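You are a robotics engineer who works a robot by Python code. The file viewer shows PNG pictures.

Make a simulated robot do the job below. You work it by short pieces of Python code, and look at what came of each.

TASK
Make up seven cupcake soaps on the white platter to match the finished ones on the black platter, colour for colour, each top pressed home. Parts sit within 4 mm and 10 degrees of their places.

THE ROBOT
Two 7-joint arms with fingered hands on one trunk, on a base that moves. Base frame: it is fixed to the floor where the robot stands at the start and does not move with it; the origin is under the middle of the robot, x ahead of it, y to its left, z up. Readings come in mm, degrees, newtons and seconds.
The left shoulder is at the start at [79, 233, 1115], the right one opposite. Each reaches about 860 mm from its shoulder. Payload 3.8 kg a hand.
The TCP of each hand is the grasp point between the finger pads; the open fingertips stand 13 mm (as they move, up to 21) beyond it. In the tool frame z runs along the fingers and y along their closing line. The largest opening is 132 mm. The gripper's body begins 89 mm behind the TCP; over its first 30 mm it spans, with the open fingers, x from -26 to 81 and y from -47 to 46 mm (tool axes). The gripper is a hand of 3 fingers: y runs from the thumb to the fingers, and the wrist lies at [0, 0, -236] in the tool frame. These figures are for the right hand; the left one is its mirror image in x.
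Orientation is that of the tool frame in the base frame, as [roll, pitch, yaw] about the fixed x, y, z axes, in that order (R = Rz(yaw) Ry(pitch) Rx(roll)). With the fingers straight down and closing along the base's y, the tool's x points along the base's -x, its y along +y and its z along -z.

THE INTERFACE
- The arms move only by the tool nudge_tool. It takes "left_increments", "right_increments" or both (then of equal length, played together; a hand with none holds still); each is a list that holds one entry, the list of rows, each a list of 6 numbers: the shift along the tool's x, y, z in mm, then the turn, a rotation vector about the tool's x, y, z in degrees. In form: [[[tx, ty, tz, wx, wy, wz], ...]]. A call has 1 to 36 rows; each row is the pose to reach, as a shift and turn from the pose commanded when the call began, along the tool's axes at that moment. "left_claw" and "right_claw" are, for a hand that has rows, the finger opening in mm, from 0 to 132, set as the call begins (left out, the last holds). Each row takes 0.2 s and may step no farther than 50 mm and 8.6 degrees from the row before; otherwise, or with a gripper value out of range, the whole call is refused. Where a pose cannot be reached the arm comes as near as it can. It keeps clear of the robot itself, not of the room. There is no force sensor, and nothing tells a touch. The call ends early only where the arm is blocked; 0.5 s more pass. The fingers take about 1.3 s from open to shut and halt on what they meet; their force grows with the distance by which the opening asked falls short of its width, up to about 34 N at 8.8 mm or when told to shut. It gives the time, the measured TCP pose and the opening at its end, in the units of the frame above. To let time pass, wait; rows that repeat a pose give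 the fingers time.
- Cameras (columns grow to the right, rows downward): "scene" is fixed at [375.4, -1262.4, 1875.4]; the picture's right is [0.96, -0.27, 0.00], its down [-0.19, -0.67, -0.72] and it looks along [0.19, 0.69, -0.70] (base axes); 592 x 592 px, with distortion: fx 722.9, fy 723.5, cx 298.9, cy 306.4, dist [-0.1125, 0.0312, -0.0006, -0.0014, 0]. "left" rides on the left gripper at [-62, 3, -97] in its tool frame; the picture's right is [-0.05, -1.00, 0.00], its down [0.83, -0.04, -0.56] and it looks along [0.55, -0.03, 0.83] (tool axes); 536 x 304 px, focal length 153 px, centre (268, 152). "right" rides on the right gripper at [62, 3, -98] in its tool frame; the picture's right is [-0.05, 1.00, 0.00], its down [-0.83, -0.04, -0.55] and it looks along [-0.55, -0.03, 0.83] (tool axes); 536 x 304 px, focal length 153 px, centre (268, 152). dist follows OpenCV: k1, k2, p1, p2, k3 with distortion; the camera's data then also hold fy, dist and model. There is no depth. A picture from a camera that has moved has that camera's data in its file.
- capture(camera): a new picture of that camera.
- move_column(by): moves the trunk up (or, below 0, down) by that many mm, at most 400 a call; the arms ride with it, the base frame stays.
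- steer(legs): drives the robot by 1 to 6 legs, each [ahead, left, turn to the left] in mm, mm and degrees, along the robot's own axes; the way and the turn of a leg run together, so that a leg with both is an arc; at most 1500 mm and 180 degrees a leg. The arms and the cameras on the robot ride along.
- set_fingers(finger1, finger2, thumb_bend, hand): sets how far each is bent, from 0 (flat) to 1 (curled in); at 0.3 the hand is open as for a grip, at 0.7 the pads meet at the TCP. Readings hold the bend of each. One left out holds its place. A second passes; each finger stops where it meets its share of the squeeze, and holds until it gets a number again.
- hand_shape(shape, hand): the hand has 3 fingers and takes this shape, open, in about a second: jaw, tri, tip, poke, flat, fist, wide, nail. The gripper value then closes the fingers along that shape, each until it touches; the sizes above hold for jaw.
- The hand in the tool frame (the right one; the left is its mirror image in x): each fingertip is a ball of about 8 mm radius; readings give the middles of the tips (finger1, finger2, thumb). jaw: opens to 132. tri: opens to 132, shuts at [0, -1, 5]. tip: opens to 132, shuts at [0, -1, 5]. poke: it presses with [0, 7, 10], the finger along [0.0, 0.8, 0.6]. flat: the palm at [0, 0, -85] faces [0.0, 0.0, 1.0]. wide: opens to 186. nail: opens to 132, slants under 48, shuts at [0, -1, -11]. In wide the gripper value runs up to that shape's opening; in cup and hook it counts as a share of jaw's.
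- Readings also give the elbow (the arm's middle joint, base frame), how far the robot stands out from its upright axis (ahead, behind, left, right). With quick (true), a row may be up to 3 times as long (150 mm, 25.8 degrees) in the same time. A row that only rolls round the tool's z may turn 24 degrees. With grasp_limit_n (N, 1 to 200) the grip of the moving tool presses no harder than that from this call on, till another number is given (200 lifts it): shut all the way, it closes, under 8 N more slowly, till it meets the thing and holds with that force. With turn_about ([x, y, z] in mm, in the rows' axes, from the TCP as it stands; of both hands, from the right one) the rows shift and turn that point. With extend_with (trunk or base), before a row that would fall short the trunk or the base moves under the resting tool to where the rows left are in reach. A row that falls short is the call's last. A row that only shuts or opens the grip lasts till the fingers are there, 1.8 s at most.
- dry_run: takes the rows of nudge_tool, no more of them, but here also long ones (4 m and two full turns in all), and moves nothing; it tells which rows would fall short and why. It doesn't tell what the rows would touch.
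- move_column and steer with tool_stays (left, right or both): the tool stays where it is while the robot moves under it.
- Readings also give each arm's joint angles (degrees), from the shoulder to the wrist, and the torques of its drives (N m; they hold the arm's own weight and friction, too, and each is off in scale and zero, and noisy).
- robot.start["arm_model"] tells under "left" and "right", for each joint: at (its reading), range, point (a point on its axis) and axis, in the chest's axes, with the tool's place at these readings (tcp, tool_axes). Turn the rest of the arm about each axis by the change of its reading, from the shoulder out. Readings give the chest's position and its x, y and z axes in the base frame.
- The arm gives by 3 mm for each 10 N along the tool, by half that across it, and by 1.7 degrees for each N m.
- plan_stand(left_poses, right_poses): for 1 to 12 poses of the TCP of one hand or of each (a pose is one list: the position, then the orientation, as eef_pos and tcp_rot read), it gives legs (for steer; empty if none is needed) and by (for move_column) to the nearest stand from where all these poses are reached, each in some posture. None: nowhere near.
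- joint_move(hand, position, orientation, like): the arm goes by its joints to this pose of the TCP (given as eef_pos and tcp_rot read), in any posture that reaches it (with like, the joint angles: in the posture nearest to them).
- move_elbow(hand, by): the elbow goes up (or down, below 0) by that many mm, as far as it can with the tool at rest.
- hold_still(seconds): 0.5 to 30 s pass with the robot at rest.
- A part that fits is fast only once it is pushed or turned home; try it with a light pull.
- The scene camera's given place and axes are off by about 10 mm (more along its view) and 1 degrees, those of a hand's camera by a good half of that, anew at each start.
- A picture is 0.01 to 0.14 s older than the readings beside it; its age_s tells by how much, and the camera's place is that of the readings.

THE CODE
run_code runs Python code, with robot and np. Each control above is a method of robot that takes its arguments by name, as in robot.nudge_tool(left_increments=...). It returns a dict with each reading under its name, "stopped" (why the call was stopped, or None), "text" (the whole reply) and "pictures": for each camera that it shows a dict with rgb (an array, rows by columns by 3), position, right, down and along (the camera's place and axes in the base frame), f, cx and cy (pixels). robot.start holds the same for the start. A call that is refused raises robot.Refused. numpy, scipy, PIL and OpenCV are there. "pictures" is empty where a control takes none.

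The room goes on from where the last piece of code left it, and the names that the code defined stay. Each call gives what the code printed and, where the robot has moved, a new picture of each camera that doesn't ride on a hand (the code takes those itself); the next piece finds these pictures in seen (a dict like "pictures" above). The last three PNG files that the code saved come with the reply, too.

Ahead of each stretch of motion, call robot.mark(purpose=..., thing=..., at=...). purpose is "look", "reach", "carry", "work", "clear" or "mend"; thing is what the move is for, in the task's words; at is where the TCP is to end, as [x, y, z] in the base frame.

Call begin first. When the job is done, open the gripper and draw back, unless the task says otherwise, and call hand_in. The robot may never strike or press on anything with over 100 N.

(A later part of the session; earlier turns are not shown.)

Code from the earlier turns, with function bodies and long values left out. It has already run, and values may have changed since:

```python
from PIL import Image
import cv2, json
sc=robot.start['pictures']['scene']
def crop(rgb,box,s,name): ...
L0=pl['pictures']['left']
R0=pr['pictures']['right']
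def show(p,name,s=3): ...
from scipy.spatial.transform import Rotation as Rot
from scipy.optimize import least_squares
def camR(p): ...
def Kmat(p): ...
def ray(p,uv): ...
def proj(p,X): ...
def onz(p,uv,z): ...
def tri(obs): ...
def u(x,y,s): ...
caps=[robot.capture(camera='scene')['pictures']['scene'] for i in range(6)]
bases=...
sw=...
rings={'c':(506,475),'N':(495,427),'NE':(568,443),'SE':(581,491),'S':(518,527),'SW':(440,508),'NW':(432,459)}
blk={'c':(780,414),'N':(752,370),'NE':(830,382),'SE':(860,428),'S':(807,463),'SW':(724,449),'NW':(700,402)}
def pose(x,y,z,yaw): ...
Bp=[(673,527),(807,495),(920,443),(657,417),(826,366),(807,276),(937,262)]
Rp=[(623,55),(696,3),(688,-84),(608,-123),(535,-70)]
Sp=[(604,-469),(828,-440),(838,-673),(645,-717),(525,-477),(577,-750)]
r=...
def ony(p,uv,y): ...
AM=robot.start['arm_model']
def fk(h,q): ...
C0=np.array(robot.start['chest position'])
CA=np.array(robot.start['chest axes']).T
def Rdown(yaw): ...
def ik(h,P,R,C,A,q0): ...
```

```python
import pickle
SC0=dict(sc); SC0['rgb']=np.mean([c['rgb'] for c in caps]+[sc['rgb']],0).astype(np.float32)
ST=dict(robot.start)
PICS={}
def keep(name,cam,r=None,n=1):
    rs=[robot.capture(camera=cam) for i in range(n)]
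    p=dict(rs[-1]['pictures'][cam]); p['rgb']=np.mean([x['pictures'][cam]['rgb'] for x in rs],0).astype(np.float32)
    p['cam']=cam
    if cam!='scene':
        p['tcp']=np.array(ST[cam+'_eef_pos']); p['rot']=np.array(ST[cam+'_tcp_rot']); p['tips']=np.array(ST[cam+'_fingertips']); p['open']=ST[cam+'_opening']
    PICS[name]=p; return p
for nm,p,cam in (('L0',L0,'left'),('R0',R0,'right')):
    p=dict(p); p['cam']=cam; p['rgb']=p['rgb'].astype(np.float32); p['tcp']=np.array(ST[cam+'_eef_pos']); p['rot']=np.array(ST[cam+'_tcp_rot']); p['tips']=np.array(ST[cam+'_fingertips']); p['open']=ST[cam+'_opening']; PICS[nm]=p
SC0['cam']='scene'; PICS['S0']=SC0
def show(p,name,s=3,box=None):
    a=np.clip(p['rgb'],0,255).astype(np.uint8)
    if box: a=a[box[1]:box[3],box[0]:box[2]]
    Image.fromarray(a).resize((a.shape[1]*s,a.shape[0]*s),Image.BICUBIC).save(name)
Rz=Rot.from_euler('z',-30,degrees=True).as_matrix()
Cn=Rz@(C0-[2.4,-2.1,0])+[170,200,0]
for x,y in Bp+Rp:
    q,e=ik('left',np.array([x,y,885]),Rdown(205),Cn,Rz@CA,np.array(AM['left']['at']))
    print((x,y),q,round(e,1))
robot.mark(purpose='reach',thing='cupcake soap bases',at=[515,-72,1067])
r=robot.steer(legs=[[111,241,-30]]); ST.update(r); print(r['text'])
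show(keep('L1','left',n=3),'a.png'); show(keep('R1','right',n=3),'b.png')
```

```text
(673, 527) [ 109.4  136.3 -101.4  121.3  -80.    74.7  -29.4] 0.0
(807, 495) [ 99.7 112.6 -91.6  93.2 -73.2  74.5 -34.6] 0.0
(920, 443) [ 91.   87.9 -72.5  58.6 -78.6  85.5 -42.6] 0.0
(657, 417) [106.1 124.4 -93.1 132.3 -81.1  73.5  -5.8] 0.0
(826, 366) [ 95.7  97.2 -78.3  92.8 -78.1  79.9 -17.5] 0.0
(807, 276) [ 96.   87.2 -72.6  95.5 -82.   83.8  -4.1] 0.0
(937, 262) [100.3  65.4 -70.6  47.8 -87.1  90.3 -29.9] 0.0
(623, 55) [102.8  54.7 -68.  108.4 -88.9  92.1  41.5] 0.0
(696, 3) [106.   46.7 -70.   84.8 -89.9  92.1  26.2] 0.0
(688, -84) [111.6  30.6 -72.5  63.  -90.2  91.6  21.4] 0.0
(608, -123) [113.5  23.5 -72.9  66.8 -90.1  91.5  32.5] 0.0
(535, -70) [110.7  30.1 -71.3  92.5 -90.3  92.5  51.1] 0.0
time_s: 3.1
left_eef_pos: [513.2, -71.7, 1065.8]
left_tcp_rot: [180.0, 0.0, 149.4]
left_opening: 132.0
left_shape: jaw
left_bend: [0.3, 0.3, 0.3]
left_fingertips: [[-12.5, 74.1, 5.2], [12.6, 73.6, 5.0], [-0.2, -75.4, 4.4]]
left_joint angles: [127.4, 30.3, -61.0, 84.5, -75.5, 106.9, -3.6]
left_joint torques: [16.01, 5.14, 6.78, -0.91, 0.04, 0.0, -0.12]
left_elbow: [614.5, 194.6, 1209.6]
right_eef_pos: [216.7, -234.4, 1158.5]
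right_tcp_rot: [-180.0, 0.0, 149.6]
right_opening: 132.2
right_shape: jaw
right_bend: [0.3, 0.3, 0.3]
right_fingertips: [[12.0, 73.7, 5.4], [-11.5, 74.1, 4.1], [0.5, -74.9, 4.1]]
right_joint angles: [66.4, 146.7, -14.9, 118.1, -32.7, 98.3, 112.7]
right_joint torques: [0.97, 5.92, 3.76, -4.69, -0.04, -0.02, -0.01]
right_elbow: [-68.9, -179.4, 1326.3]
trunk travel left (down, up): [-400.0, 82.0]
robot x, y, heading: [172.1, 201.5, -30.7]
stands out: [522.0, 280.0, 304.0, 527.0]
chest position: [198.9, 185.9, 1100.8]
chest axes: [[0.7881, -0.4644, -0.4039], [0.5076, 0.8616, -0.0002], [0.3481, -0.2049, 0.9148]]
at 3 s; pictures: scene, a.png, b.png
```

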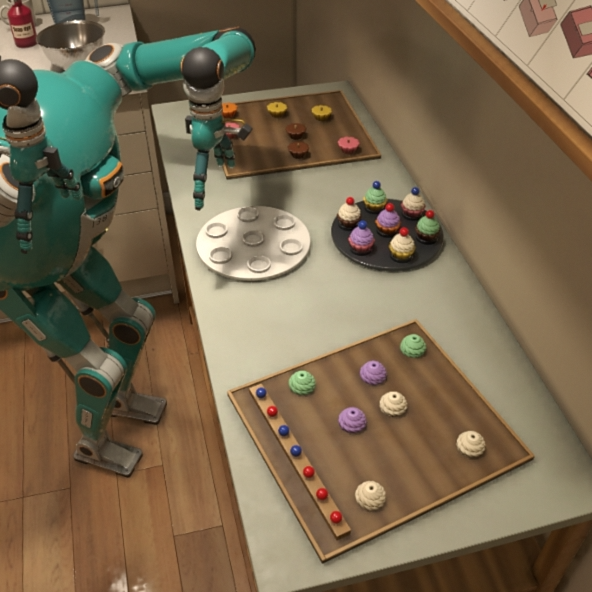

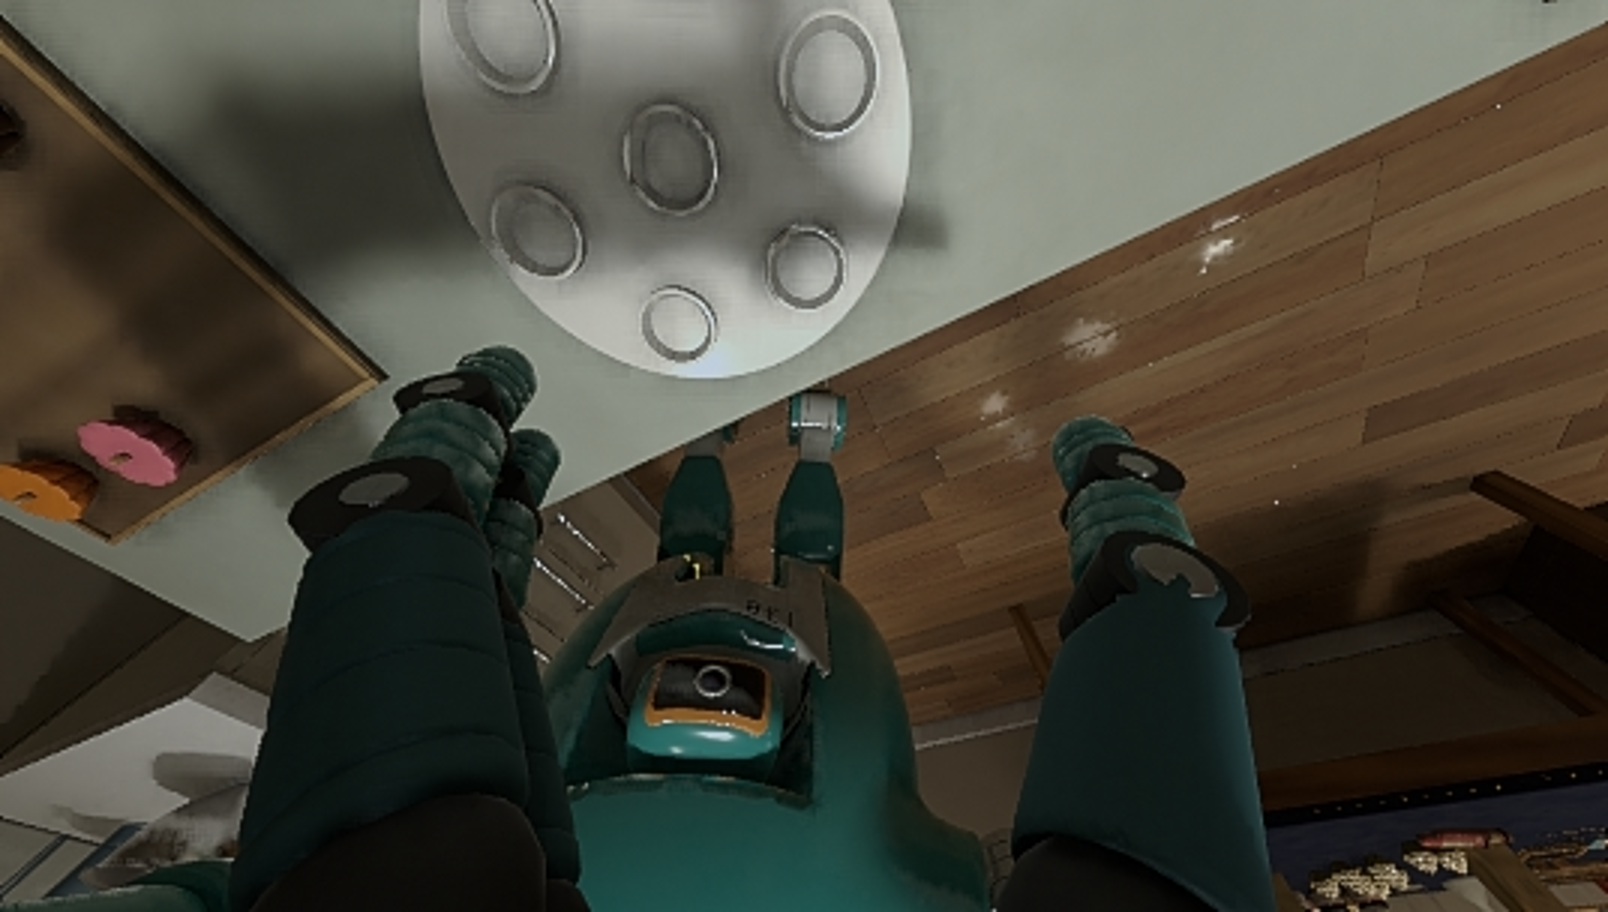

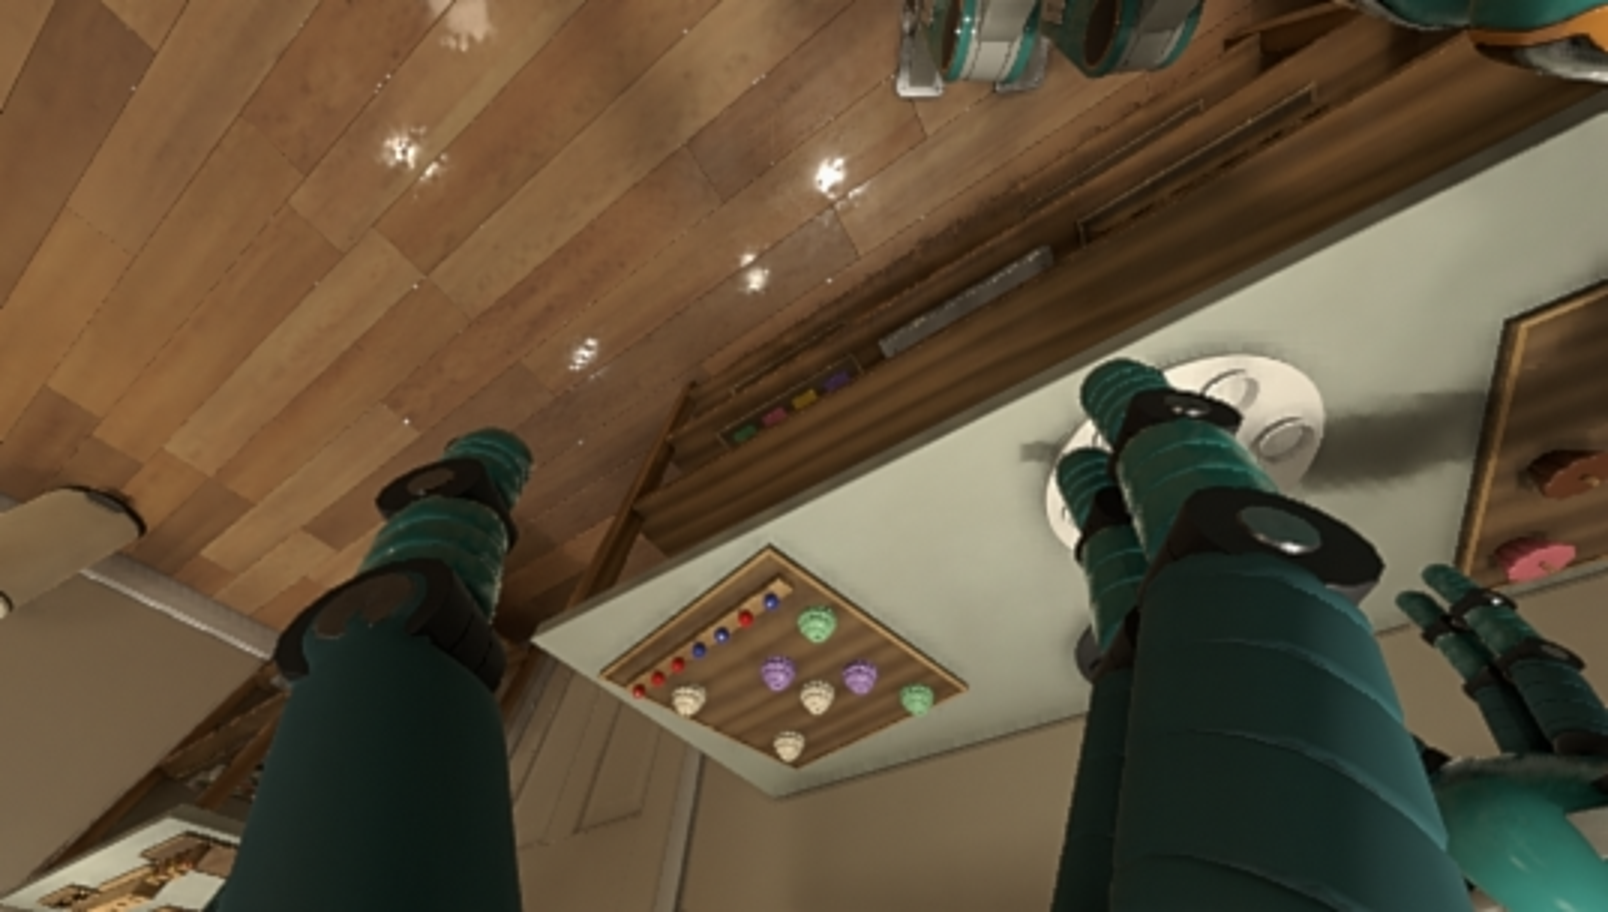

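```python
def Rof(rot): return Rot.from_euler('xyz',rot,degrees=True).as_matrix()
def meas(h): return np.array(ST[h+'_eef_pos'],float),Rof(ST[h+'_tcp_rot'])
CMD={h:meas(h) for h in ('left','right')}
LOG=[]
def path(P0,R0,wps,step=42,astep=7.5,blend=25,ease=True,nmin=2):
    """wps: list of positions; the last orientation R1 is reached by fraction of the way"""
    pts=[np.array(P0,float)]+[np.array(w,float) for w in wps]
    dense=[pts[0]]
    for i in range(1,len(pts)-1):
        a,b,c=pts[i-1],pts[i],pts[i+1]
        la,lc=np.linalg.norm(b-a),np.linalg.norm(c-b)
        if la<1e-6 or lc<1e-6: continue
        ra=min(blend,la*0.5); rc=min(blend,lc*0.5)
        s=b+(a-b)/la*ra; e=b+(c-b)/lc*rc
        for t in np.linspace(0,1,12): dense.append((1-t)**2*s+2*t*(1-t)*b+t*t*e)
    dense.append(pts[-1]); dense=np.array(dense)
    s=np.r_[0,np.cumsum(np.linalg.norm(np.diff(dense,axis=0),axis=1)+1e-9)]
    return dense,s
def rows_for(h,wps,R1=None,step=45,astep=7.5,blend=30,nmin=2,turn=(0,1),n=None,ease=True):
    P0,R0=CMD[h]; R1=R0 if R1 is None else R1
    dense,s=path(P0,R0,wps,blend=blend); Ls=s[-1]
    rv=Rot.from_matrix(R0.T@R1).as_rotvec(degrees=True)
    N=n or nmin
    while True:
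        w=np.ones(N)
        if ease and N>=4:
            w[0]=.45; w[-1]=.3; w[-2]=.65
            if N>=6: w[1]=.8
        f=np.cumsum(w)/w.sum()
        g=np.clip((f-turn[0])/(turn[1]-turn[0]),0,1)
        if n or (np.max(np.diff(np.r_[0,f]))*Ls<=step and np.max(np.diff(np.r_[0,g]))*np.linalg.norm(rv)<=astep): break
        N+=1
    P=np.stack([np.interp(f*Ls,s,dense[:,k]) for k in range(3)],1)
    return [list(map(float,np.r_[R0.T@(p-P0),rv*gi])) for p,gi in zip(P,g)],(np.array(wps[-1],float),R1)
def go(h,wps,R1=None,claw=None,hold=0,dry=False,lim=None,**kw):
    rows,end=rows_for(h,wps,R1,**kw); rows=rows+[rows[-1]]*hold
    a={h+'_increments':[rows]}
    if dry: print(len(rows),robot.dry_run(**a)['text']); return
    if claw is not None: a[h+'_claw']=claw
    if lim is not None: a['grasp_limit_n']=lim
    r=robot.nudge_tool(**a); ST.update(r); CMD[h]=end; rep(h,r,len(rows)); return r
def rep(h,r,n=0):
    P,R=meas(h); e=P-CMD[h][0]; er=Rot.from_matrix(R@CMD[h][1].T).as_rotvec(degrees=True)
    LOG.append((h,CMD[h],P,R,np.array(ST[h+'_joint angles'])))
    print(f"t={r['time_s']} n={n} stop={r['stopped']} P={P} err={e} rerr={np.round(er,2).tolist()} open={ST[h+'_opening']} q={ST[h+'_joint angles']} trunk={ST['trunk travel left (down, up)']}")
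def camtool(p):
    R=Rof(p['rot']); return R.T@(p['position']-p['tcp']),camR(p)@R
for k in ('L0','L1','R0','R1'):
    t,Rc=camtool(PICS[k]); print(k,t,np.round(Rc,4).tolist())
go('left',[[690,120,1030]],Rdown(180),dry=True)
robot.mark(purpose='reach',thing='brown base',at=[807,276,890])
r=go('left',[[700,130,1025]],Rdown(180),claw=84); print(r['text'])
show(keep('L2','left',n=3),'a.png')
```

```text
L0 [-62.6   4.  -96.3] [[-0.0518, -0.9986, 0.0017], [0.8304, -0.0441, -0.5553], [0.5547, -0.0274, 0.8316]]
L1 [-62.7   5.2 -98. ] [[-0.0539, -0.9985, -0.0002], [0.8298, -0.0446, -0.5562], [0.5554, -0.03, 0.831]]
R0 [ 62.5   3.3 -96.5] [[-0.0521, 0.9986, 0.0005], [-0.8294, -0.0429, -0.557], [-0.5563, -0.0295, 0.8304]]
R1 [ 62.9   4.6 -96.2] [[-0.0519, 0.9987, 0.001], [-0.8311, -0.0426, -0.5546], [-0.5538, -0.0295, 0.8321]]
8 every row is in reach
left fingertips at the last pose, as now bent (base frame): [[701.0, 195.0, 1025.0], [677.0, 195.0, 1025.0], [690.0, 46.0, 1026.0]]
t=5.1 n=8 stop=None P=[ 698.9  129.2 1026.9] err=[-1.1 -0.8  1.9] rerr=[-0.2, 0.1, 0.1] open=82.9 q=[116.5, 71.3, -68.0, 100.7, -73.3, 100.9, -1.2] trunk=[-400.0, 82.0]
time_s: 5.1
left_eef_pos: [698.9, 129.2, 1026.9]
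left_tcp_rot: [-179.8, -0.1, -179.9]
left_opening: 82.9
left_shape: jaw
left_bend: [0.45, 0.45, 0.45]
left_fingertips: [[-12.2, 50.3, 5.4], [11.8, 49.4, 5.9], [-0.5, -51.1, 4.7]]
left_joint angles: [116.5, 71.3, -68.0, 100.7, -73.3, 100.9, -1.2]
left_joint torques: [13.85, 3.62, 6.65, -1.48, -0.12, 0.03, -0.21]
left_elbow: [663.8, 419.9, 1198.4]
right_eef_pos: [216.6, -234.2, 1158.5]
right_tcp_rot: [-180.0, 0.0, 149.6]
right_opening: 132.2
right_shape: jaw
right_bend: [0.3, 0.3, 0.3]
right_fingertips: [[12.0, 73.7, 5.4], [-11.5, 74.1, 4.1], [0.5, -74.9, 4.1]]
right_joint angles: [66.1, 146.4, -15.0, 118.4, -32.9, 98.0, 112.9]
right_joint torques: [1.33, 6.34, 3.91, -4.74, -0.05, -0.06, 0.01]
right_elbow: [-69.9, -178.8, 1327.1]
left joints allow a turn about the tool's z of: [170.0, -180.0]
trunk travel left (down, up): [-400.0, 82.0]
robot x, y, heading: [172.2, 201.6, -30.7]
stands out: [572.0, 280.0, 504.0, 528.0]
chest position: [199.1, 186.7, 1102.8]
chest axes: [[0.7898, -0.4655, -0.3994], [0.5077, 0.8615, -0.0002], [0.3442, -0.2027, 0.9168]]
at 5 s; pictures: scene, a.png
```

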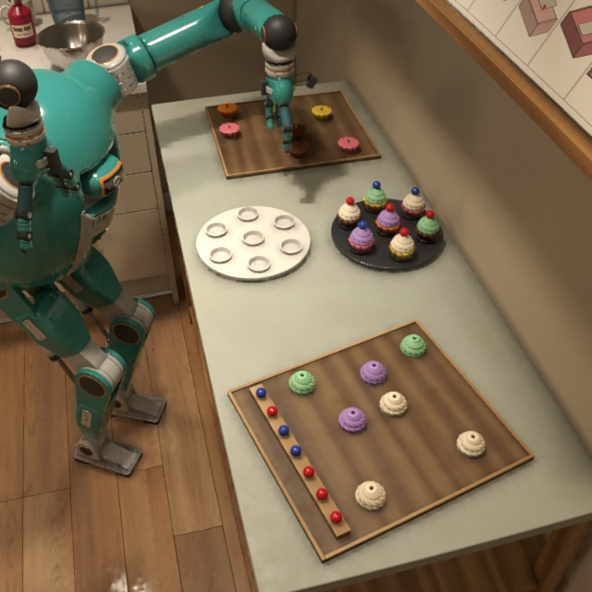

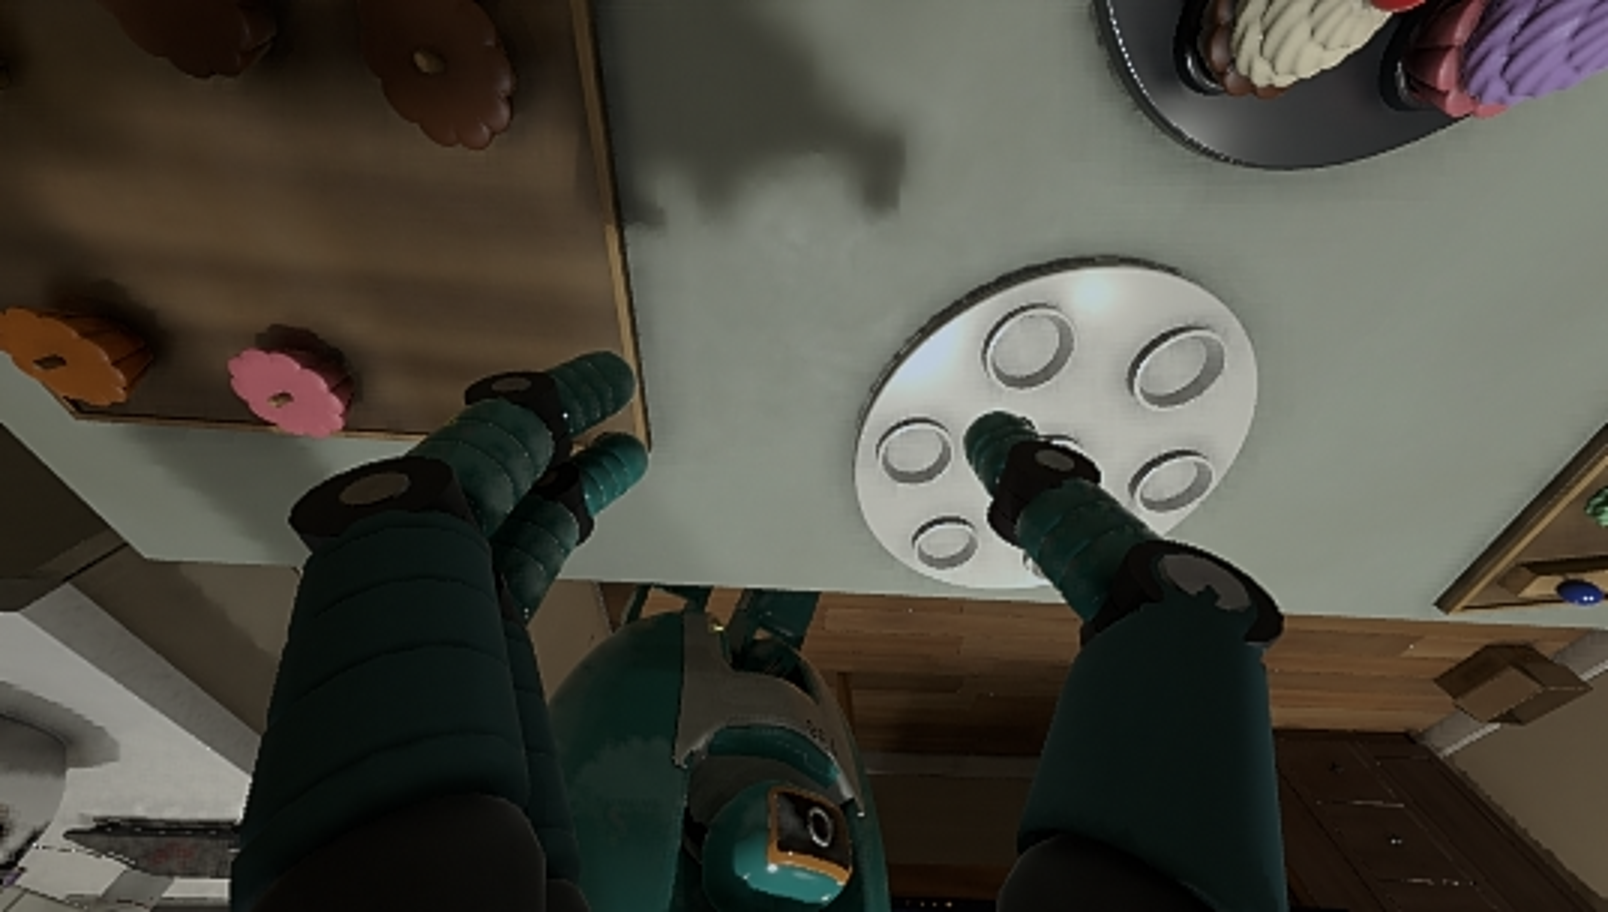

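```python
for k in ('L0','L1','L2','R0','R1'):
    p=PICS[k]; t,Rc=camtool(p); print(k,p['position'],np.round(camR(p)[:,2],4).tolist(),t)
OBS=[] # (pic, point, uv, sigma)
def add(pic,s,d,sig=0.5):
    for k,a in d.items():
        OBS[:]=[o for o in OBS if not(o[0]==pic and o[1]==k)]
        OBS.append((pic,k,np.array(u(*a,s)),sig))
add('S0',2,{'rc':(506,475),'rN':(495,427),'rNE':(568,443),'rSE':(581,491),'rS':(518,527),'rSW':(440,508),'rNW':(432,459),
 'b0':(521,786),'b1':(544,822),'b2':(567,860),'b3':(592,901),'b4':(617,943),'b5':(644,987),'b6':(672,1034),
 'T1':(457,785),'T2':(832,641),'T3':(1067,912),'T4':(646,1119),'U1':(453,353),'U2':(411,213),
 'kSW':(724,449),'kS':(807,463),'kSE':(860,428),'kNE':(830,382),'kc':(780,414),'kNW':(700,402),
 'p_brown2':(597,290),'p_pink1':(459,252),'p_orange':(454,211)})
add('R0',3,{'b0':(699,522),'b1':(658,530),'b2':(619,538),'b3':(580,546),'b4':(542,553),'T1':(727,464),'T2':(818,685),'T3':(596,716),'rS':(1021,553),'rSE':(1038,600),
 'kSW':(1000,717),'kS':(957,747),'kSE':(979,773),'kNE':(1041,772),'kc':(1020,746),'kNW':(1071,717)})
add('R1',3,{'b0':(771,602),'b1':(746,619),'b2':(722,635),'b3':(699,650),'b4':(678,665),'b5':(658,679),'b6':(639,692),'T1':(769,545),'T2':(969,688),'T4':(600,679),'rN':(1284,438),'U1':(1506,321)})
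add('L0',3,{'rSW':(833,101),'rNW':(654,73),'T1':(1418,263)})
add('L1',3,{'rc':(671,159),'rN':(537,231),'rNW':(679,323),'rSW':(807,266),'rS':(828,75),'U1':(386,378),'U2':(108,545),'p_pink1':(117,460)})
add('L2',3,{'rNE':(1029,346),'rSE':(1177,367),'rS':(1171,481),'rN':(914,451),'rNW':(945,542),'b0':(1580,593),'T1':(1437,607),'p_brown2':(424,60),'p_pink1':(277,400),'p_orange':(42,363),'U2':(76,419)})
CAL={'scene':np.zeros(6),'left':np.zeros(6),'right':np.zeros(6)}
def corr(p,c=None,d=None):
    c=CAL[p['cam']] if c is None else c
    if d is not None: c=c+d
    Rc=camR(p); U,_,Vt=np.linalg.svd(Rc); Rc=U@Vt
    Rn=Rot.from_rotvec(c[3:],degrees=True).as_matrix()@Rc
    q=dict(p); q['position']=p['position']+Rc.T@c[:3]; q['right'],q['down'],q['along']=Rn; return q
PT={}
def ba(verbose=True):
    names=sorted({o[1] for o in OBS if sum(1 for x in OBS if x[1]==o[1])>1})
    ob=[o for o in OBS if o[1] in names]
    X0=[PT.get(n) if n in PT else tri([(corr(PICS[o[0]]),o[2]) for o in ob if o[1]==n])[0] for n in names]
    cams=['scene','left','right']; pr=np.array([10,10,15,1,1,1]+[4,4,4,.6,.6,.6]*2)
    pics=sorted({o[0] for o in ob})
    def f(x):
        X=x[18:].reshape(-1,3); res=[]
        cp={k:corr(PICS[k],x[6*cams.index(PICS[k]['cam']):][:6]) for k in pics}
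        for o in ob: res.append((proj(cp[o[0]],X[names.index(o[1])])[0]-o[2])/o[3])
        ex=[]
        for pre in 'rbTk':
            z=np.array([X[i,2] for i,n in enumerate(names) if n[0]==pre or (pre=='T' and n[0]=='U')]); ex+=list((z-z.mean())/0.3)
        return np.r_[np.concatenate(res),x[:18]/pr,ex]
    s=least_squares(f,np.r_[CAL['scene'],CAL['left'],CAL['right'],np.ravel(X0)],loss='soft_l1',x_scale='jac')
    sd=np.sqrt(np.diag(np.linalg.inv(s.jac.T@s.jac)))
    for i,c in enumerate(cams): CAL[c]=s.x[6*i:6*i+6]; print(c,np.round(CAL[c],2).tolist(),np.round(sd[6*i:6*i+6],2).tolist())
    for i,n in enumerate(names): PT[n]=s.x[18+3*i:21+3*i]
    rs=s.fun[:2*len(ob)].reshape(-1,2)*np.array([o[3] for o in ob])[:,None]
    print('rms',np.sqrt((rs**2).mean()),[(o[0],o[1],r.round(1).tolist()) for o,r in zip(ob,rs) if np.abs(r).max()>0.7])
    if verbose:
        for i,n in enumerate(names): print(n,PT[n],sd[18+3*i:21+3*i])
ba()
```

```text
L0 [ 497.8  -58.6 1163. ] [-0.0, 0.5554, -0.8316] [-62.6   4.  -96.3]
L1 [ 569.8  -99.1 1163.8] [0.0002, 0.5562, -0.831] [-62.7   5.2 -98. ]
L2 [ 761.3  133.4 1124.6] [0.0013, 0.5576, -0.8301] [-62.2   3.7 -97.8]
R0 [ 200.3 -348.6 1254.2] [-0.0006, 0.5556, -0.8314] [ 62.5   3.3 -96.5]
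R1 [ 164.8 -198.6 1254.7] [-0.001, 0.5546, -0.8321] [ 62.9   4.6 -96.2]
scene [-5.36, -6.75, 7.71, 0.2, 0.61, 0.44] [5.68, 6.78, 9.78, 0.25, 0.21, 0.22]
left [2.37, 6.4, 0.46, -0.15, -0.03, 0.02] [1.32, 2.97, 3.35, 0.26, 0.12, 0.13]
right [2.6, 2.48, 7.69, -0.59, -0.1, 0.17] [2.72, 2.94, 3.82, 0.2, 0.25, 0.17]
rms 0.36208895408487723 [('S0', 'rSE', [0.4, 1.0]), ('S0', 'T1', [-1.9, -0.4]), ('S0', 'U1', [-0.1, 1.3]), ('S0', 'p_brown2', [-0.7, -0.1]), ('R0', 'b0', [-0.7, -0.3]), ('R1', 'T4', [0.5, -0.8]), ('L2', 'b0', [-0.6, -1.6])]
T1 [ 456.3 -434.7  870.4] [1.6 1.9 4.3]
T2 [ 847.4 -356.1  870.7] [3.  2.4 4.3]
T3 [ 921.2 -704.   870.7] [4.4 3.6 4.3]
T4 [ 532.6 -784.8  870.7] [2.7 3.5 4.3]
U1 [581.7 221.4 870.7] [1.5 2.1 4.3]
U2 [590.4 584.6 870.7] [2.  2.5 4.3]
b0 [ 511.3 -471.   894. ] [1.9 2.  4.2]
b1 [ 521.  -513.7  893.8] [2.  2.1 4.2]
b2 [ 530.1 -557.1  893.8] [2.1 2.3 4.2]
b3 [ 539.6 -601.8  893.8] [2.2 2.5 4.2]
b4 [ 548.5 -645.5  893.8] [2.3 2.7 4.2]
b5 [ 558.  -689.7  893.8] [2.5 3.  4.2]
b6 [ 567.  -734.2  893.8] [2.6 3.2 4.2]
kNE [960.4 -44.  943.9] [3.2 3.2 4.6]
kNW [809.4 -42.1 943.9] [2.5 3.1 4.6]
kS [ 883.4 -173.1  943.9] [3.  2.7 4.6]
kSE [ 960.  -131.4  944. ] [3.4 3.  4.6]
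kSW [ 807.7 -129.   944. ] [2.6 2.6 4.6]
kc [885.4 -87.2 944. ] [2.9 3.  4.6]
p_brown2 [776.7 276.1 899. ] [1.4 2.6 5.2]
p_orange [642.3 523.  900.4] [2.  4.4 5. ]
p_pink1 [626.6 414.  899.4] [1.7 1.9 4.4]
rN [599.8  52.4 881.7] [1.2 1.3 4.2]
rNE [672.1   1.4 881.7] [1.4 1.4 4.2]
rNW [520.1  12.8 881.6] [1.2 1.3 4.2]
rS [ 585.7 -123.1  881.7] [1.3 1.3 4.2]
rSE [664.5 -86.9 881.7] [1.4 1.5 4.2]
rSW [513.7 -73.8 881.7] [1.2 1.2 4.2]
rc [592.8 -35.3 881.7] [1.3 1.4 4.2]
at 5 s; pictures: none, as the robot has not moved
```

```python
from PIL import ImageDraw
def sphere_outline(p,X,r,n=48):
    o=p['position']; d=X-o; D=np.linalg.norm(d); d=d/D
    a=np.cross(d,p['right']); a/=np.linalg.norm(a); b=np.cross(d,a)
    c=o+d*(D-r*r/D); rr=r*np.sqrt(1-(r/D)**2); t=np.linspace(0,2*np.pi,n,endpoint=False)
    return c+rr*(np.outer(np.cos(t),a)+np.outer(np.sin(t),b))
def circ(c,r,n=48):
    t=np.linspace(0,2*np.pi,n,endpoint=False); return np.array(c)+r*np.stack([np.cos(t),np.sin(t),0*t],1)
def overlay(p,name,s,box=None,pts=(),gamma=1.0,grid=0):
    a=np.clip(p['rgb'],0,255)/255.; a=(a**gamma*255).astype(np.uint8)
    box=box or (0,0,a.shape[1],a.shape[0]); box=[int(b) for b in box]
    im=Image.fromarray(a).crop(box); im=im.resize((im.width*s,im.height*s),Image.BICUBIC); d=ImageDraw.Draw(im)
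    cols=['red','cyan','yellow','lime','magenta','white']
    for i,uv in enumerate(pts):
        for x,y in np.atleast_2d(uv):
            X=(x-box[0]+.5)*s-.5; Y=(y-box[1]+.5)*s-.5; d.ellipse([X-1,Y-1,X+1,Y+1],fill=cols[i%6])
    if name: im.save(name)
    return im
def tipsW(p): return p['tcp']+p['tips']@Rof(p['rot']).T
def stack(ims,name,cols=1):
    w=max(i.width for i in ims); h=max(i.height for i in ims); rows=(len(ims)+cols-1)//cols
    o=Image.new('RGB',(w*cols,h*rows))
    for k,i in enumerate(ims): o.paste(i,((k%cols)*w,(k//cols)*h))
    o.save(name)
ims=[]
for k in ('L0','L2','R0'):
    p=corr(PICS[k]); ims.append(overlay(p,None,6,(135,105,405,180),[proj(p,sphere_outline(p,X,8)) for X in tipsW(p)],gamma=.7))
stack(ims,'a.png')
```

```text
at 5 s; pictures: a.png
```

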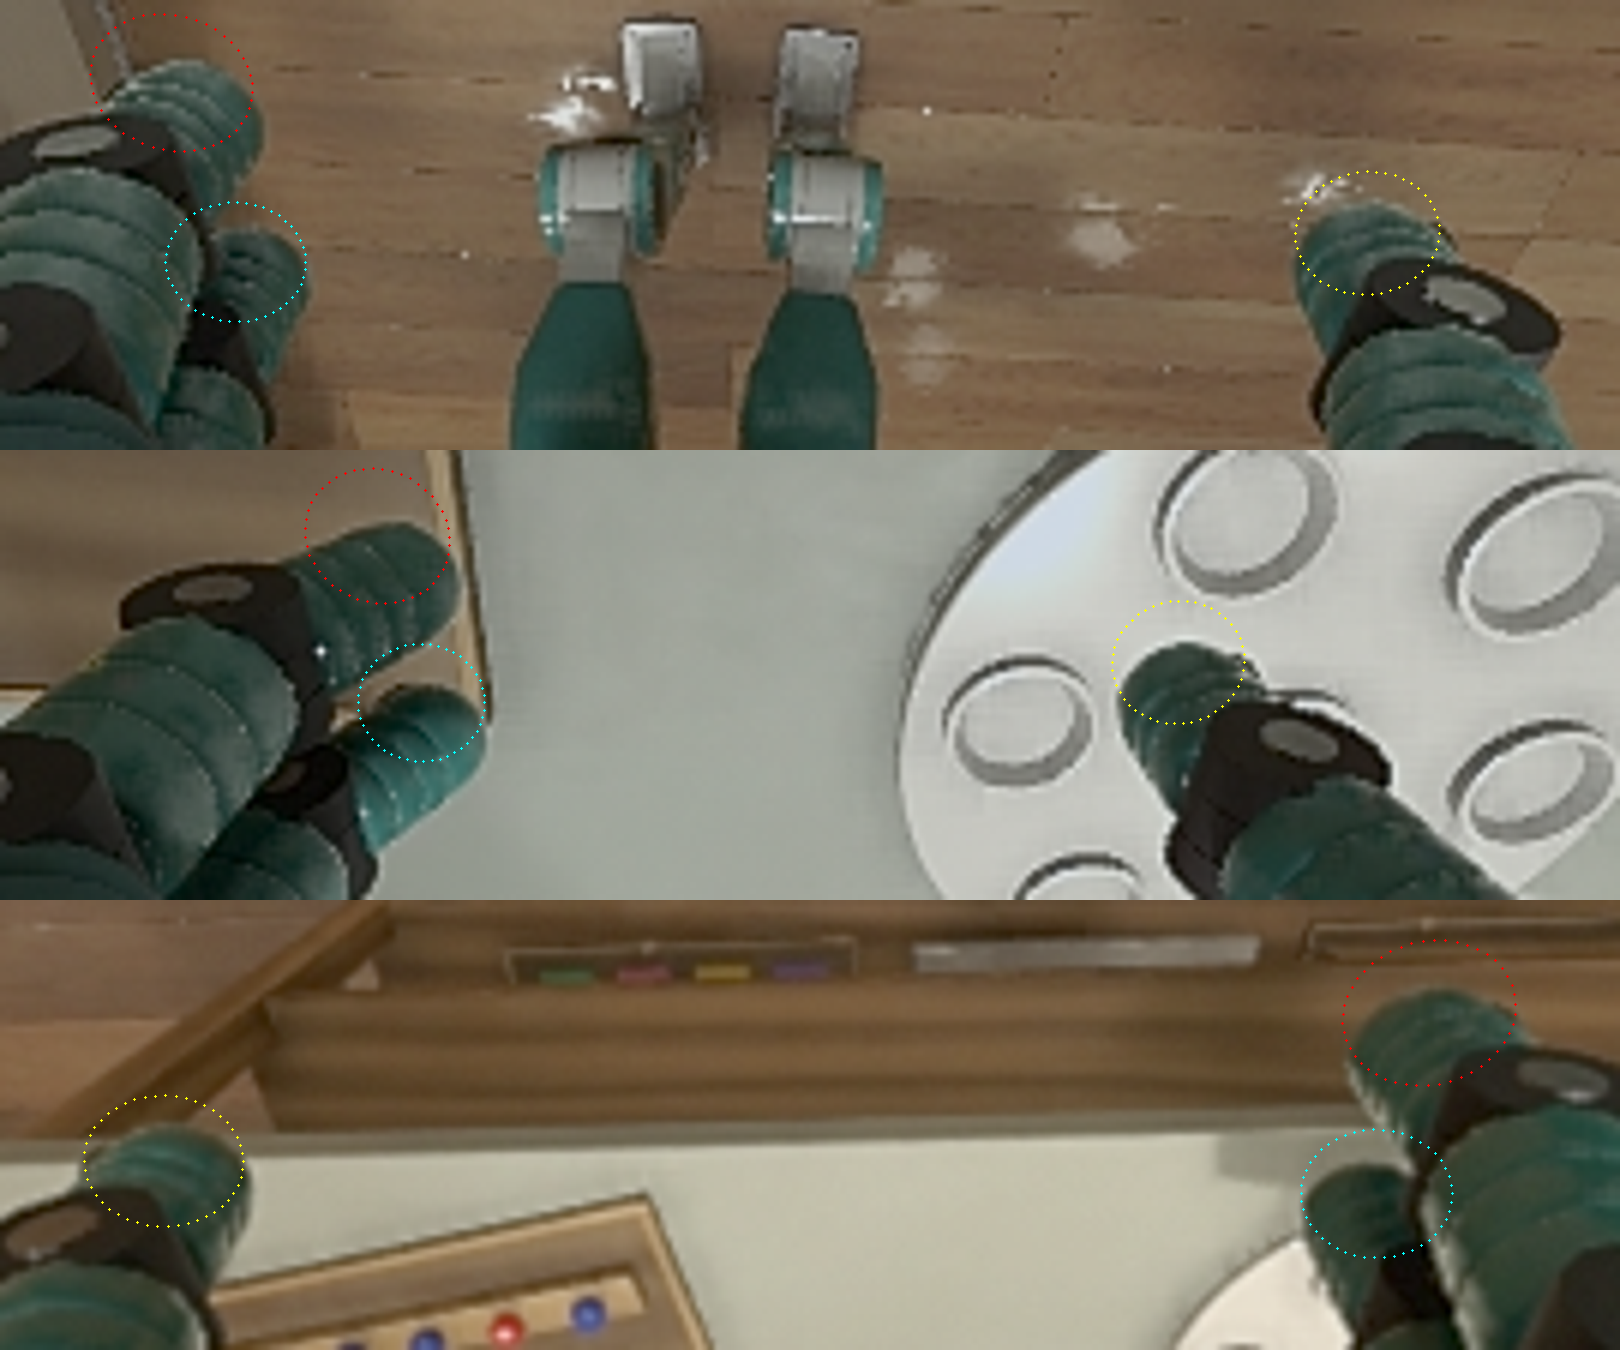

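```python
from scipy.ndimage import map_coordinates, gaussian_filter
def samp(img,uv):
    return np.stack([map_coordinates(img[...,c],[uv[...,1],uv[...,0]],order=1,mode='nearest') for c in range(3)],-1)
def refine_edge(p,uv,nrm,w=2.5,sign=0,wt=None,sm=0.6):
    """strongest edge along the normal within +-w px"""
    img=np.log(gaussian_filter(p['rgb'],(sm,sm,0))+25)
    t=np.arange(-w,w+.01,.1); out=[];st=[]
    for a,n in zip(uv,nrm):
        g=(samp(img,a+np.outer(t+.5,n))-samp(img,a+np.outer(t-.5,n)))
        g=np.linalg.norm(g,axis=1) if sign==0 else sign*g@(np.ones(3)/3**.5 if wt is None else np.array(wt))
        i=np.argmax(g); m=(g>0.8*g[i])&(np.abs(t-t[i])<0.8); tt=(t[m]*(g[m]-0.8*g[i])).sum()/max((g[m]-0.8*g[i]).sum(),1e-9) if g[i]>0 else 0
        ok=(0<i<len(t)-1) and 2<a[0]<img.shape[1]-3 and 2<a[1]<img.shape[0]-3
        out.append(a+n*tt); st.append(g[i] if ok else 0)
    return np.array(out),np.array(st)
def rays(p,uv):
    uv=np.array(uv,float).reshape(-1,2)
    if 'dist' in p: n=cv2.undistortPoints(uv[:,None,:],Kmat(p),np.array(p['dist'],float))[:,0]
    else: n=(uv-[p['cx'],p['cy']])/p['f']
    v=np.c_[n,np.ones(len(n))]@camR(p); return v/np.linalg.norm(v,axis=1)[:,None]
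TIP={}
raw={('L0',0):[(185,61),(225,74),(250,98),(263,128),(256,158)],('L0',1):[(258,230),(290,241),(308,270),(309,290)],('L0',2):[(1365,202),(1325,213),(1300,240),(1294,270),(1400,205)],
('L2',0):[(395,522),(430,531),(452,555),(458,585),(447,612)],('L2',1):[(420,685),(455,691),(478,710),(487,735),(478,762)],('L2',2):[(1185,643),(1150,652),(1126,675),(1118,700),(1215,648)],
('R0',0):[(1440,990),(1400,998),(1365,1020),(1349,1052),(1475,995)],('R0',1):[(1365,1165),(1330,1174),(1309,1198),(1305,1220)],('R0',2):[(175,1126),(215,1137),(243,1162),(251,1190),(135,1131)]}
for (k,i),pts in raw.items():
    oy={'L0':0,'L2':450,'R0':900}[k]
    TIP[(k,i)]=np.array([np.array(u(x,y-oy,6))+[135,105] for x,y in pts])
def mount(cam):
    ts=[camtool(p) for p in PICS.values() if p['cam']==cam]
    t=np.mean([a for a,b in ts],0); Rm=Rot.from_matrix(np.array([b for a,b in ts])).mean().as_matrix(); return t,Rm
NOM={c:mount(c) for c in ('left','right')}; print(NOM)
def toolcam(cam,c=None):
    t,Rm=NOM[cam]; p=dict(PICS['L0' if cam=='left' else 'R0']); p['position']=t; p['right'],p['down'],p['along']=Rm; return corr(p,c)
def tipres(cam,c,rad):
    p=toolcam(cam,c); res=[]
    for (k,i),uv in TIP.items():
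        if PICS[k]['cam']!=cam: continue
        v=rays(p,uv); d=PICS[k]['tips'][i]-p['position']
        res+=list(np.linalg.norm(np.cross(v,d),axis=1)-rad)
    return np.array(res)
for cam in ('left','right'):
    for rad in (7.5,8,8.5):
        s=least_squares(lambda x: np.r_[tipres(cam,np.r_[x,CAL[cam][3:]],rad)/0.5,x/5],np.zeros(3))
        print(cam,rad,s.x, np.sqrt(np.mean(tipres(cam,np.r_[s.x,CAL[cam][3:]],rad)**2)).round(2), NOM[cam][1].T@s.x)
```

```text
{'left': (array([-62.5,   4.3, -97.4]), array([[-0.1, -1. ,  0. ],
       [ 0.8, -0. , -0.6],
       [ 0.6, -0. ,  0.8]])), 'right': (array([ 62.7,   4. , -96.3]), array([[-0.1,  1. ,  0. ],
       [-0.8, -0. , -0.6],
       [-0.6, -0. ,  0.8]]))}
left 7.5 [ 2.1  2.1 -0.7] 0.48 [ 1.2 -2.2 -1.7]
left 8 [2.2 1.6 0.2] 0.47 [ 1.3 -2.3 -0.7]
left 8.5 [2.3 1.1 1.1] 0.5 [ 1.4 -2.4  0.4]
right 7.5 [ 1.2 -0.8  6.3] 0.56 [-2.9  1.1  5.7]
right 8 [ 1.2 -1.4  6.8] 0.58 [-2.7  1.   6.4]
right 8.5 [ 1.1 -2.   7.3] 0.62 [-2.5  1.   7.2]
at 5 s; pictures: none, as the robot has not moved
```

```python
PAR={}; PRI={}
def par(name,val,mu=None,sd=None):
    PAR[name]=np.atleast_1d(np.array(val,float))
    if sd is not None: PRI[name]=(np.atleast_1d(np.array(val if mu is None else mu,float)),np.atleast_1d(np.array(sd,float)))
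par('cal_scene',CAL['scene'],np.zeros(6),[10,10,15,1,1,1])
for c in ('left','right'): par('cal_'+c,CAL[c],np.zeros(6),[5,5,5,.6,.6,.6])
par('tiprad',8,8,.5)
for n in PT: par('pt_'+n,PT[n])
def campose(k,P=None):
    P=P or PAR; p=PICS[k]
    return corr(p,P['cal_'+p['cam']],P.get('d_'+k))
def regpic(k):
    if PICS[k]['cam']!='scene' and 'd_'+k not in PAR: par('d_'+k,np.zeros(6),sd=[.5,.5,.5,.07,.07,.07])
for k in PICS: regpic(k)
TERMS={} # name -> (param names, function(P)->residuals)
def picpars(k): return ['cal_'+PICS[k]['cam']]+(['d_'+k] if 'd_'+k in PAR else [])
def term_points(k):
    ob=[o for o in OBS if o[0]==k and 'pt_'+o[1] in PAR]
    uv=np.array([o[2] for o in ob]); sg=np.array([o[3] for o in ob])[:,None]
    TERMS['pts_'+k]=(picpars(k)+['pt_'+o[1] for o in ob],lambda P:((proj(campose(k,P),[P['pt_'+o[1]] for o in ob])-uv)/sg).ravel())
for k in ('S0','L0','L1','L2','R0','R1'): term_points(k)
for c in ('left','right'):
    TERMS['tips_'+c]=(['cal_'+c,'tiprad'],lambda P,c=c: tipres(c,P['cal_'+c],P['tiprad'][0])/0.8)
for pre,nm in (('r','zring'),('b','zberry'),('k','zk'),('TU','zrim')):
    ns=['pt_'+n for n in PT if n[0] in pre]; par(nm,np.mean([PAR[n][2] for n in ns]))
    TERMS['pl_'+nm]=(ns+[nm],lambda P,ns=ns,nm=nm: np.array([P[n][2]-P[nm][0] for n in ns])/0.2)
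COV={}
def solve(free=None,it=8,terms=None,quiet=False):
    T={k:v for k,v in TERMS.items() if terms is None or k in terms}
    names=[n for n in PAR if (free is None or n in free) and (any(n in t[0] for t in T.values()))]
    T={k:v for k,v in T.items() if any(n in names for n in v[0])}
    off={};N=0
    for n in names: off[n]=N; N+=len(PAR[n])
    for _ in range(it):
        H=np.eye(N)*1e-6; g=np.zeros(N)
        for n in names:
            if n in PRI:
                i=np.arange(off[n],off[n]+len(PAR[n])); w=1/PRI[n][1]**2; H[i,i]+=w; g[i]+=w*(PAR[n]-PRI[n][0])
        for k,(ps,f) in T.items():
            r0=f(PAR); 
            if len(r0)==0: continue
            cols=[];J=[]
            for n in dict.fromkeys(ps):
                if n not in off: continue
                for j in range(len(PAR[n])):
                    old=PAR[n]; v=old.copy(); v[j]+=1e-3; PAR[n]=v; J.append((f(PAR)-r0)/1e-3); PAR[n]=old; cols.append(off[n]+j)
            J=np.array(J); w=1/(1+(r0/2)**2); cols=np.array(cols)
            H[np.ix_(cols,cols)]+=(J*w)@J.T; g[cols]+=(J*w)@r0
        dx=-np.linalg.solve(H,g)
        for n in names: PAR[n]=PAR[n]+dx[off[n]:off[n]+len(PAR[n])]
        if np.abs(dx).max()<0.01: break
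    sd=np.sqrt(np.diag(np.linalg.inv(H)))
    for n in names: COV[n]=sd[off[n]:off[n]+len(PAR[n])]
    for c in CAL: CAL[c]=PAR['cal_'+c]
def pp(*pre):
    for n in PAR:
        if any(n.startswith(x) for x in pre): print(n,np.round(PAR[n],2).tolist(),'+-',np.round(COV.get(n,0),2).tolist())
solve(); pp('cal','tip','z','pt_r','pt_p','d_')
RN=['rc','rN','rNE','rSE','rS','rSW','rNW']
ims=[]
for k,box in (('L1',(135,0,315,130)),('L2',(265,80,445,210)),('L0',(165,0,345,130))):
    p=campose(k); ims.append(overlay(p,None,5,box,[proj(p,np.vstack([circ(PAR['pt_'+n],r,24) for n in RN])) for r in (21,24)]))
p=campose('S0'); ims.append(overlay(p,None,8,(196,200,308,281),[proj(p,np.vstack([circ(PAR['pt_'+n],r,24) for n in RN])) for r in (21,24)]))
stack(ims,'a.png',2)
```

```text
cal_scene [-5.98, -4.99, -4.21, 0.27, 0.48, 0.43] +- [5.0, 5.02, 6.39, 0.19, 0.18, 0.18]
cal_left [2.07, 0.93, 0.11, 0.31, -0.01, -0.1] +- [0.37, 0.61, 0.77, 0.22, 0.1, 0.12]
cal_right [1.48, -1.23, 6.93, -0.41, 0.01, 0.15] +- [0.53, 0.56, 0.71, 0.13, 0.12, 0.12]
tiprad [7.78] +- [0.31]
pt_p_brown2 [780.31, 275.5, 897.13] +- [1.12, 2.28, 3.19]
pt_p_orange [645.65, 527.56, 895.64] +- [1.67, 4.33, 2.7]
pt_p_pink1 [629.83, 416.42, 895.92] +- [1.29, 2.05, 1.66]
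pt_rN [601.78, 52.72, 878.07] +- [0.95, 0.8, 1.21]
pt_rNE [674.7, 1.5, 878.09] +- [1.04, 1.02, 1.22]
pt_rNW [522.08, 12.87, 878.06] +- [0.89, 0.73, 1.22]
pt_rS [587.37, -123.95, 878.09] +- [0.92, 0.8, 1.21]
pt_rSE [666.77, -87.19, 878.11] +- [1.07, 1.14, 1.22]
pt_rSW [515.49, -74.08, 878.12] +- [0.86, 0.72, 1.22]
pt_rc [594.79, -35.79, 878.09] +- [0.97, 0.91, 1.22]
d_L0 [0.02, 0.41, -0.08, 0.03, -0.04, -0.01] +- [0.45, 0.45, 0.47, 0.07, 0.06, 0.07]
d_R0 [-0.12, -0.03, -0.09, -0.03, 0.02, 0.0] +- [0.47, 0.46, 0.48, 0.06, 0.06, 0.07]
d_L1 [-0.11, 0.44, 0.08, 0.03, -0.02, 0.03] +- [0.44, 0.44, 0.46, 0.06, 0.06, 0.06]
d_R1 [0.1, 0.35, 0.29, 0.04, -0.01, -0.03] +- [0.47, 0.47, 0.47, 0.06, 0.06, 0.06]
d_L2 [-0.0, -0.5, 0.26, -0.05, 0.06, -0.01] +- [0.47, 0.46, 0.47, 0.07, 0.06, 0.06]
zring [878.09] +- [1.21]
zberry [890.51] +- [1.5]
zk [940.43] +- [1.98]
zrim [867.17] +- [1.43]
at 5 s; pictures: a.png
```

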